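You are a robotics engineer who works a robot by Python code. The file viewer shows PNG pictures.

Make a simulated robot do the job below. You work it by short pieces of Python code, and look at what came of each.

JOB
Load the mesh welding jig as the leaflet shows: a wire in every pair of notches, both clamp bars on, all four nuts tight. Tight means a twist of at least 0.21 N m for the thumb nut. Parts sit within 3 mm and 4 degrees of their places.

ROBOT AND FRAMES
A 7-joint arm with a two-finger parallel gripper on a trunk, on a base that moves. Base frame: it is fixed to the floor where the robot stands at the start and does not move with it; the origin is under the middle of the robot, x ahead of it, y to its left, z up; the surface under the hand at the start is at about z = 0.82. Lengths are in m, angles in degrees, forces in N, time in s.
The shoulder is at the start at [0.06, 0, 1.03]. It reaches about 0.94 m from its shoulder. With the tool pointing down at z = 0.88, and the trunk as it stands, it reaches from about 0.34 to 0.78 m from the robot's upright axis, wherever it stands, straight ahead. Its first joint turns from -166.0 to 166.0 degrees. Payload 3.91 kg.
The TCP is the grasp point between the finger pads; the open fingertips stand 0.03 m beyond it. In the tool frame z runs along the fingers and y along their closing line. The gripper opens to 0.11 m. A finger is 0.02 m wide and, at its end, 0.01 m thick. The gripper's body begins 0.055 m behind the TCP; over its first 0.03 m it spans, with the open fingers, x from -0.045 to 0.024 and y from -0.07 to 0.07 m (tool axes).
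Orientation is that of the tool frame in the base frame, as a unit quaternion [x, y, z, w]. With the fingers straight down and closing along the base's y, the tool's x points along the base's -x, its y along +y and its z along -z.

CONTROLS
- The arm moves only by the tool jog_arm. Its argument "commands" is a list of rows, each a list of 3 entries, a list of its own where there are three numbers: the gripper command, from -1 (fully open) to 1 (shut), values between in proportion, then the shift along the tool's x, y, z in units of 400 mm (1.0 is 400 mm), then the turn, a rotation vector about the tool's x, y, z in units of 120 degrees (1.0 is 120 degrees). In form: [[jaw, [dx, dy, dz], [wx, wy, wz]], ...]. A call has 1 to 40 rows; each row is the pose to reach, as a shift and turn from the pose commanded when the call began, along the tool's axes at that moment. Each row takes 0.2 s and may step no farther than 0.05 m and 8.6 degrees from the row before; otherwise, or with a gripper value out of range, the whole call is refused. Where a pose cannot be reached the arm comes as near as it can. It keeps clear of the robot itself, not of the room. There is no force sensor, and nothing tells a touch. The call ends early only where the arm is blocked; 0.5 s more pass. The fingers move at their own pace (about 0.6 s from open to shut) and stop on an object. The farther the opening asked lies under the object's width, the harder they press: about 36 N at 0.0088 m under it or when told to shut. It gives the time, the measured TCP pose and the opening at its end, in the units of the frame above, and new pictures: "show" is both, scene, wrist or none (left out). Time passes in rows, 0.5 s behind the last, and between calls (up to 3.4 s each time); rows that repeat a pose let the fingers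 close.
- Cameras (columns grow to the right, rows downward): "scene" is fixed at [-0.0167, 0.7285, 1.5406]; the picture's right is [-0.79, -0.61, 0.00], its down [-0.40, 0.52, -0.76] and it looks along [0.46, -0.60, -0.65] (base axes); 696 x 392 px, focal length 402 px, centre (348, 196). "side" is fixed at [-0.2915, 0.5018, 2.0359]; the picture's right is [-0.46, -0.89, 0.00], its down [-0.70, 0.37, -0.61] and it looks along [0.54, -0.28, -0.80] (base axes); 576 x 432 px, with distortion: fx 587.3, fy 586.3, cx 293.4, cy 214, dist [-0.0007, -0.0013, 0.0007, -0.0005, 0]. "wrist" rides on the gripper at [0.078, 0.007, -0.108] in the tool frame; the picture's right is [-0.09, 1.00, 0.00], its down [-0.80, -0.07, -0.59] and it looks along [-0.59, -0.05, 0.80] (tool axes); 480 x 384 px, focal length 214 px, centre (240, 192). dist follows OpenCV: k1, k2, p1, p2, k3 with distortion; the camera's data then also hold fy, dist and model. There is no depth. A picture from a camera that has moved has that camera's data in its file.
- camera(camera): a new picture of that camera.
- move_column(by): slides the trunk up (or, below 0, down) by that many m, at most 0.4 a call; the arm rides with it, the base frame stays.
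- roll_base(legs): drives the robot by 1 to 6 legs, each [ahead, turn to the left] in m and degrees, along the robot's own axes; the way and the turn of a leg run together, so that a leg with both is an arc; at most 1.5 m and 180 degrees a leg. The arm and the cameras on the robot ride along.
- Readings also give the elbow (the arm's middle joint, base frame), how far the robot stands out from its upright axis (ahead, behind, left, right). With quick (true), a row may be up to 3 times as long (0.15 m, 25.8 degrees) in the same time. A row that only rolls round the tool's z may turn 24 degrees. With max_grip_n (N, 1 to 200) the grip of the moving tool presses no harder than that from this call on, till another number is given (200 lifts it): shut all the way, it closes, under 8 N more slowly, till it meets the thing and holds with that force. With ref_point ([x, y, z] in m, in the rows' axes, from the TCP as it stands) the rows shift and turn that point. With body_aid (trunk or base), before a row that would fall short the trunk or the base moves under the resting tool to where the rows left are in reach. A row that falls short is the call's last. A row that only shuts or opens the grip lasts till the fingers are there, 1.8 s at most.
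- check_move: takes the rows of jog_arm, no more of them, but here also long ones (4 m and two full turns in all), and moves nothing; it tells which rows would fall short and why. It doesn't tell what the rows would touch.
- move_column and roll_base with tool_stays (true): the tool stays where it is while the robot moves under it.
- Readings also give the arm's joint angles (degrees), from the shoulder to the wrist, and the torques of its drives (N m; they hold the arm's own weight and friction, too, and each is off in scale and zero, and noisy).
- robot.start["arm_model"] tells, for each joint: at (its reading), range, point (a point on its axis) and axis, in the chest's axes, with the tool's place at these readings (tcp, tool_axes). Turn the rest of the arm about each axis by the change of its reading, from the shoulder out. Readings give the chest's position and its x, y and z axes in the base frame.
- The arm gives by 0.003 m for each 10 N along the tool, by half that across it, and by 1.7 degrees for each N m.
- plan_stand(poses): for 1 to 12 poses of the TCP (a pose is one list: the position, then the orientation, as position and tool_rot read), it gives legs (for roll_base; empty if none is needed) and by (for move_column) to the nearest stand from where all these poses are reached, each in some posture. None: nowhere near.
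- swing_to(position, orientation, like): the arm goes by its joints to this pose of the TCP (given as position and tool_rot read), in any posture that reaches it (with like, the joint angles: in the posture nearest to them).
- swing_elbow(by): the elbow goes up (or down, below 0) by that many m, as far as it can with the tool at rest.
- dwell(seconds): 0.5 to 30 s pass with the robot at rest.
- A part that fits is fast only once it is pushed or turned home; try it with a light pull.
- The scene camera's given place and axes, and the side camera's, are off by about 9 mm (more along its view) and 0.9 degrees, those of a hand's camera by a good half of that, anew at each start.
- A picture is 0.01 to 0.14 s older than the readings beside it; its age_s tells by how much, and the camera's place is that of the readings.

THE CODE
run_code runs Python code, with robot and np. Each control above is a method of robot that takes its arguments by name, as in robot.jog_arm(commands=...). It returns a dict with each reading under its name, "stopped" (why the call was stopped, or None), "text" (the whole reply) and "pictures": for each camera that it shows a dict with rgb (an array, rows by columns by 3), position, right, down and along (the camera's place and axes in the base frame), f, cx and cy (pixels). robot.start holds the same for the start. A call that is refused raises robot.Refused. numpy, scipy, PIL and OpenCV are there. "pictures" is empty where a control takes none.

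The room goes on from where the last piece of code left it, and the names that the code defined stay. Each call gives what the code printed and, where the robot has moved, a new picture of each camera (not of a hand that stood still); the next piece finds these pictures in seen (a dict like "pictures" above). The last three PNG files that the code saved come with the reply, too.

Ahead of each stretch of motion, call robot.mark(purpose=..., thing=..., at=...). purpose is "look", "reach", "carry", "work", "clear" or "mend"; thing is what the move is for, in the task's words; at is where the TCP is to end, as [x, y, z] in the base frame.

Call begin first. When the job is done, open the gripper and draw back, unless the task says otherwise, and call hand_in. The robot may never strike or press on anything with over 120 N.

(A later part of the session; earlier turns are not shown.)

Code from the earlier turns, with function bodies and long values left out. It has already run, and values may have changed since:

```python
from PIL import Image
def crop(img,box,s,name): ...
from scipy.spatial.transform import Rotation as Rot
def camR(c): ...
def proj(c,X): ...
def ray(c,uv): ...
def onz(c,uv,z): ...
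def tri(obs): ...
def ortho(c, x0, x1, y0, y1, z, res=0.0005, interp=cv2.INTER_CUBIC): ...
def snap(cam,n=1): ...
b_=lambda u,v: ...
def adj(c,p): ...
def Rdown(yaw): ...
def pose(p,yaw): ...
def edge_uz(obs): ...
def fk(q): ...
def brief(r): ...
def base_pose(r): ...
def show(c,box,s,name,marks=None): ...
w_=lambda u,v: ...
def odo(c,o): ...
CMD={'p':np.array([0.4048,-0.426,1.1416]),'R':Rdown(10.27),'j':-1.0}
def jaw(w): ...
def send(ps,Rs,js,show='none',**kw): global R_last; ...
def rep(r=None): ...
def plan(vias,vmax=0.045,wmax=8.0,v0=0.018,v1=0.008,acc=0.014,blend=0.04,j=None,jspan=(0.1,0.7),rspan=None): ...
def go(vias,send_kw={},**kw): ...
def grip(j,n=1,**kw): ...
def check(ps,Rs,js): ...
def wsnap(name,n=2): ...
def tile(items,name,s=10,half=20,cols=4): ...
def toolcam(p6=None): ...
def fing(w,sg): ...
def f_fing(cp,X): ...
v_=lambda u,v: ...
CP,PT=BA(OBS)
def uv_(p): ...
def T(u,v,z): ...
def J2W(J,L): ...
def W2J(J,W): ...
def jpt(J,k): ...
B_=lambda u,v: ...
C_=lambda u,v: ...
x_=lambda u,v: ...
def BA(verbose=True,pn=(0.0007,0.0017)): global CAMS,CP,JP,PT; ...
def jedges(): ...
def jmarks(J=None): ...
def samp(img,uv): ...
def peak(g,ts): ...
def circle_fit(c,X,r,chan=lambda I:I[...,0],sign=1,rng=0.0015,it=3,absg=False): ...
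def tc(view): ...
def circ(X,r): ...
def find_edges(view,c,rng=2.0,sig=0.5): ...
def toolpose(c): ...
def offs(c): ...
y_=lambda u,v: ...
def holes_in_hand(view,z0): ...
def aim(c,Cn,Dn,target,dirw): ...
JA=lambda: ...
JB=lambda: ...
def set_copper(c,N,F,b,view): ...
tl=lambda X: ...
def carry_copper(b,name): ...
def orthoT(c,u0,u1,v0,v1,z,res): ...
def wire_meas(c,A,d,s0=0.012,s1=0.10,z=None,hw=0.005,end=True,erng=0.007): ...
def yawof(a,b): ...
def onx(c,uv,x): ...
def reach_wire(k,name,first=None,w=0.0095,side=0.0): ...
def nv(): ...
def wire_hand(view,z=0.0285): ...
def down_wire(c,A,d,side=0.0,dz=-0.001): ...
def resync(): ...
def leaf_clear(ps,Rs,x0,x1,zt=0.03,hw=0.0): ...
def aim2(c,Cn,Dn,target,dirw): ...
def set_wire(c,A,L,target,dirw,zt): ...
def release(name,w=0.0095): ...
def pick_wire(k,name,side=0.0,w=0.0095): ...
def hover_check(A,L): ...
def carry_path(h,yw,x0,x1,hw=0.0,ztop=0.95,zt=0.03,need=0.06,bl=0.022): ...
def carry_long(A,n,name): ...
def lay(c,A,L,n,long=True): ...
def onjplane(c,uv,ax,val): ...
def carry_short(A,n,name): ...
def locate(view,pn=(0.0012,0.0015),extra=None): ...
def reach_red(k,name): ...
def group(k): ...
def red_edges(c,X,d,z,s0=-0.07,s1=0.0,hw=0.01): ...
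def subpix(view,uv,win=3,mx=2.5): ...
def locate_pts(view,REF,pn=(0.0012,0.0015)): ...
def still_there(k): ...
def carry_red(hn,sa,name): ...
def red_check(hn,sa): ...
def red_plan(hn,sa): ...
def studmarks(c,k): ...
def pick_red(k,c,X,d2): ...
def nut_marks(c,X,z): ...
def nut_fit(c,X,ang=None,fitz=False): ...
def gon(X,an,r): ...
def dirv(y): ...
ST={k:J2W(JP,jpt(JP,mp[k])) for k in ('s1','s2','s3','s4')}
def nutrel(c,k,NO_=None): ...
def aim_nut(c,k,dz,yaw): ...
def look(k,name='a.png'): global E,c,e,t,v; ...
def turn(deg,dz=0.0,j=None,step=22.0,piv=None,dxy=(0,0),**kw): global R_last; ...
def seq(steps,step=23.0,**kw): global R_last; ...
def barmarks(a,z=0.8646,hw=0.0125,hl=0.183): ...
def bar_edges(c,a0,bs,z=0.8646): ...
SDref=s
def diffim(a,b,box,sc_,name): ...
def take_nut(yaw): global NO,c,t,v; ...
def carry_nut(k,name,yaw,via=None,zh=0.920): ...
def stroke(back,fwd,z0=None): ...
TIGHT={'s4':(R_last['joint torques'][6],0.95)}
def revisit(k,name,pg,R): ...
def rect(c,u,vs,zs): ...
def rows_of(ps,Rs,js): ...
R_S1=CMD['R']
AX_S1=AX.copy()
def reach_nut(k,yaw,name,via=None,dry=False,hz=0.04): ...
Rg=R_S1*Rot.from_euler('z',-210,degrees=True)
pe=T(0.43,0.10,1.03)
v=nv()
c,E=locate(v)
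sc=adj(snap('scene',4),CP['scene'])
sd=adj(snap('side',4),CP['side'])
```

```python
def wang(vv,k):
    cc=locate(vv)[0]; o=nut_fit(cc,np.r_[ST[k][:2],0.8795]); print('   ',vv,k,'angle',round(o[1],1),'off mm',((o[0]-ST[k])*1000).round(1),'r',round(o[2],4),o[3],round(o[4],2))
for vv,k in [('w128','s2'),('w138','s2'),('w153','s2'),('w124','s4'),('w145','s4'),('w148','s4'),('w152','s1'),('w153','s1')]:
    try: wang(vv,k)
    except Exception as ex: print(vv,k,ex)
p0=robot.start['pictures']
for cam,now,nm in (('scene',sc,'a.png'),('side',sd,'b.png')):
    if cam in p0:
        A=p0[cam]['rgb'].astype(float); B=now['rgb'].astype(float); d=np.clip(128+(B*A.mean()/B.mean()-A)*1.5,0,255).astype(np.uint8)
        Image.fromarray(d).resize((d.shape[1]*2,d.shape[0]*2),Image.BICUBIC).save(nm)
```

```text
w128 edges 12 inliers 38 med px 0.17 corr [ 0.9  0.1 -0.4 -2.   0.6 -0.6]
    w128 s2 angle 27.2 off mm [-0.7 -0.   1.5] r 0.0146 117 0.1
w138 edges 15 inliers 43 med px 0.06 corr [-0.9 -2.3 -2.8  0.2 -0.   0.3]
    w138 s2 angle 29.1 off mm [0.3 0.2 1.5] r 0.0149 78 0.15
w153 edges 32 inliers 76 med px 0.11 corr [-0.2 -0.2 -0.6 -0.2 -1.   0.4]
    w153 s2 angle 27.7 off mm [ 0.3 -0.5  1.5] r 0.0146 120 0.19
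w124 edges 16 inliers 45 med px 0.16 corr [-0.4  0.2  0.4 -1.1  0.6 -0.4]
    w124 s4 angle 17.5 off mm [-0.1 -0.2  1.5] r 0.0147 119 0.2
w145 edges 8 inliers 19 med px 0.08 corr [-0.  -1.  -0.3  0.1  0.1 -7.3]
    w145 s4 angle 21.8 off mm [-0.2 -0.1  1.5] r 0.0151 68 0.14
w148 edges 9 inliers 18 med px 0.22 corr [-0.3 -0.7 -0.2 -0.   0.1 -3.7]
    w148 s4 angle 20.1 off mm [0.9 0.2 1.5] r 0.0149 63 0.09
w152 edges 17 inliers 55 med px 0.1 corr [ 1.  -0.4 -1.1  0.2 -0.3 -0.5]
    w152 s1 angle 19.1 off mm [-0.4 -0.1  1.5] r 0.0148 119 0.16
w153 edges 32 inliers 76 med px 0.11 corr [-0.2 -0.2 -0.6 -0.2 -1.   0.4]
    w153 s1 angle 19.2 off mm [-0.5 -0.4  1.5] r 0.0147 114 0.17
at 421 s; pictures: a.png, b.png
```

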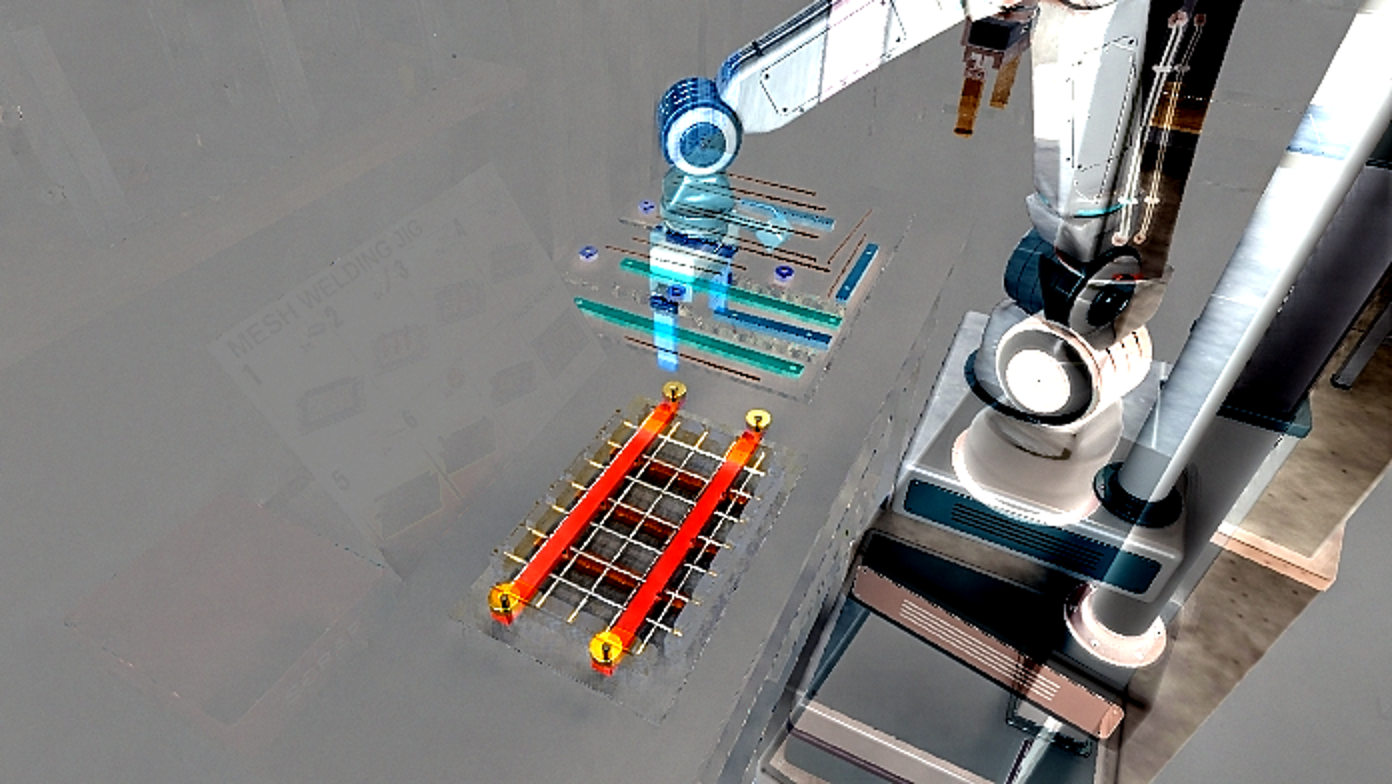

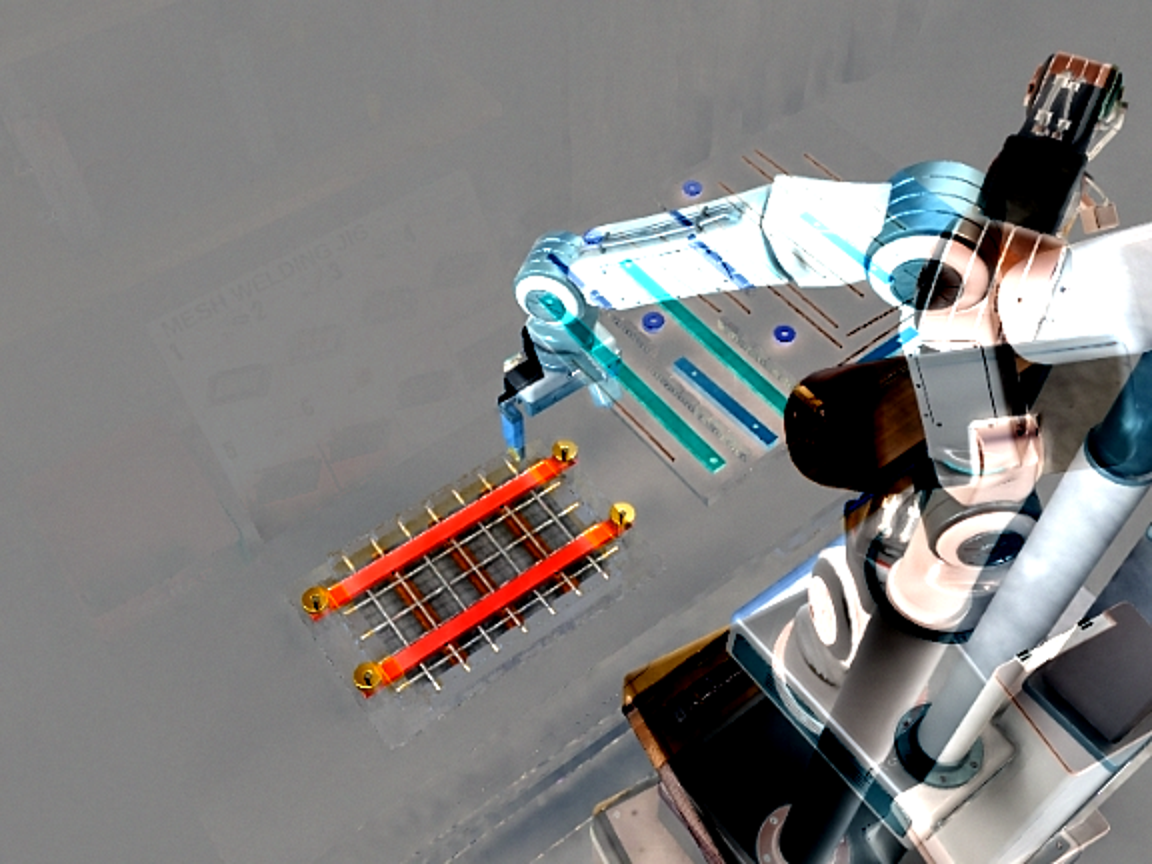

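Request:
hand_in()

```text
Handed in.
```

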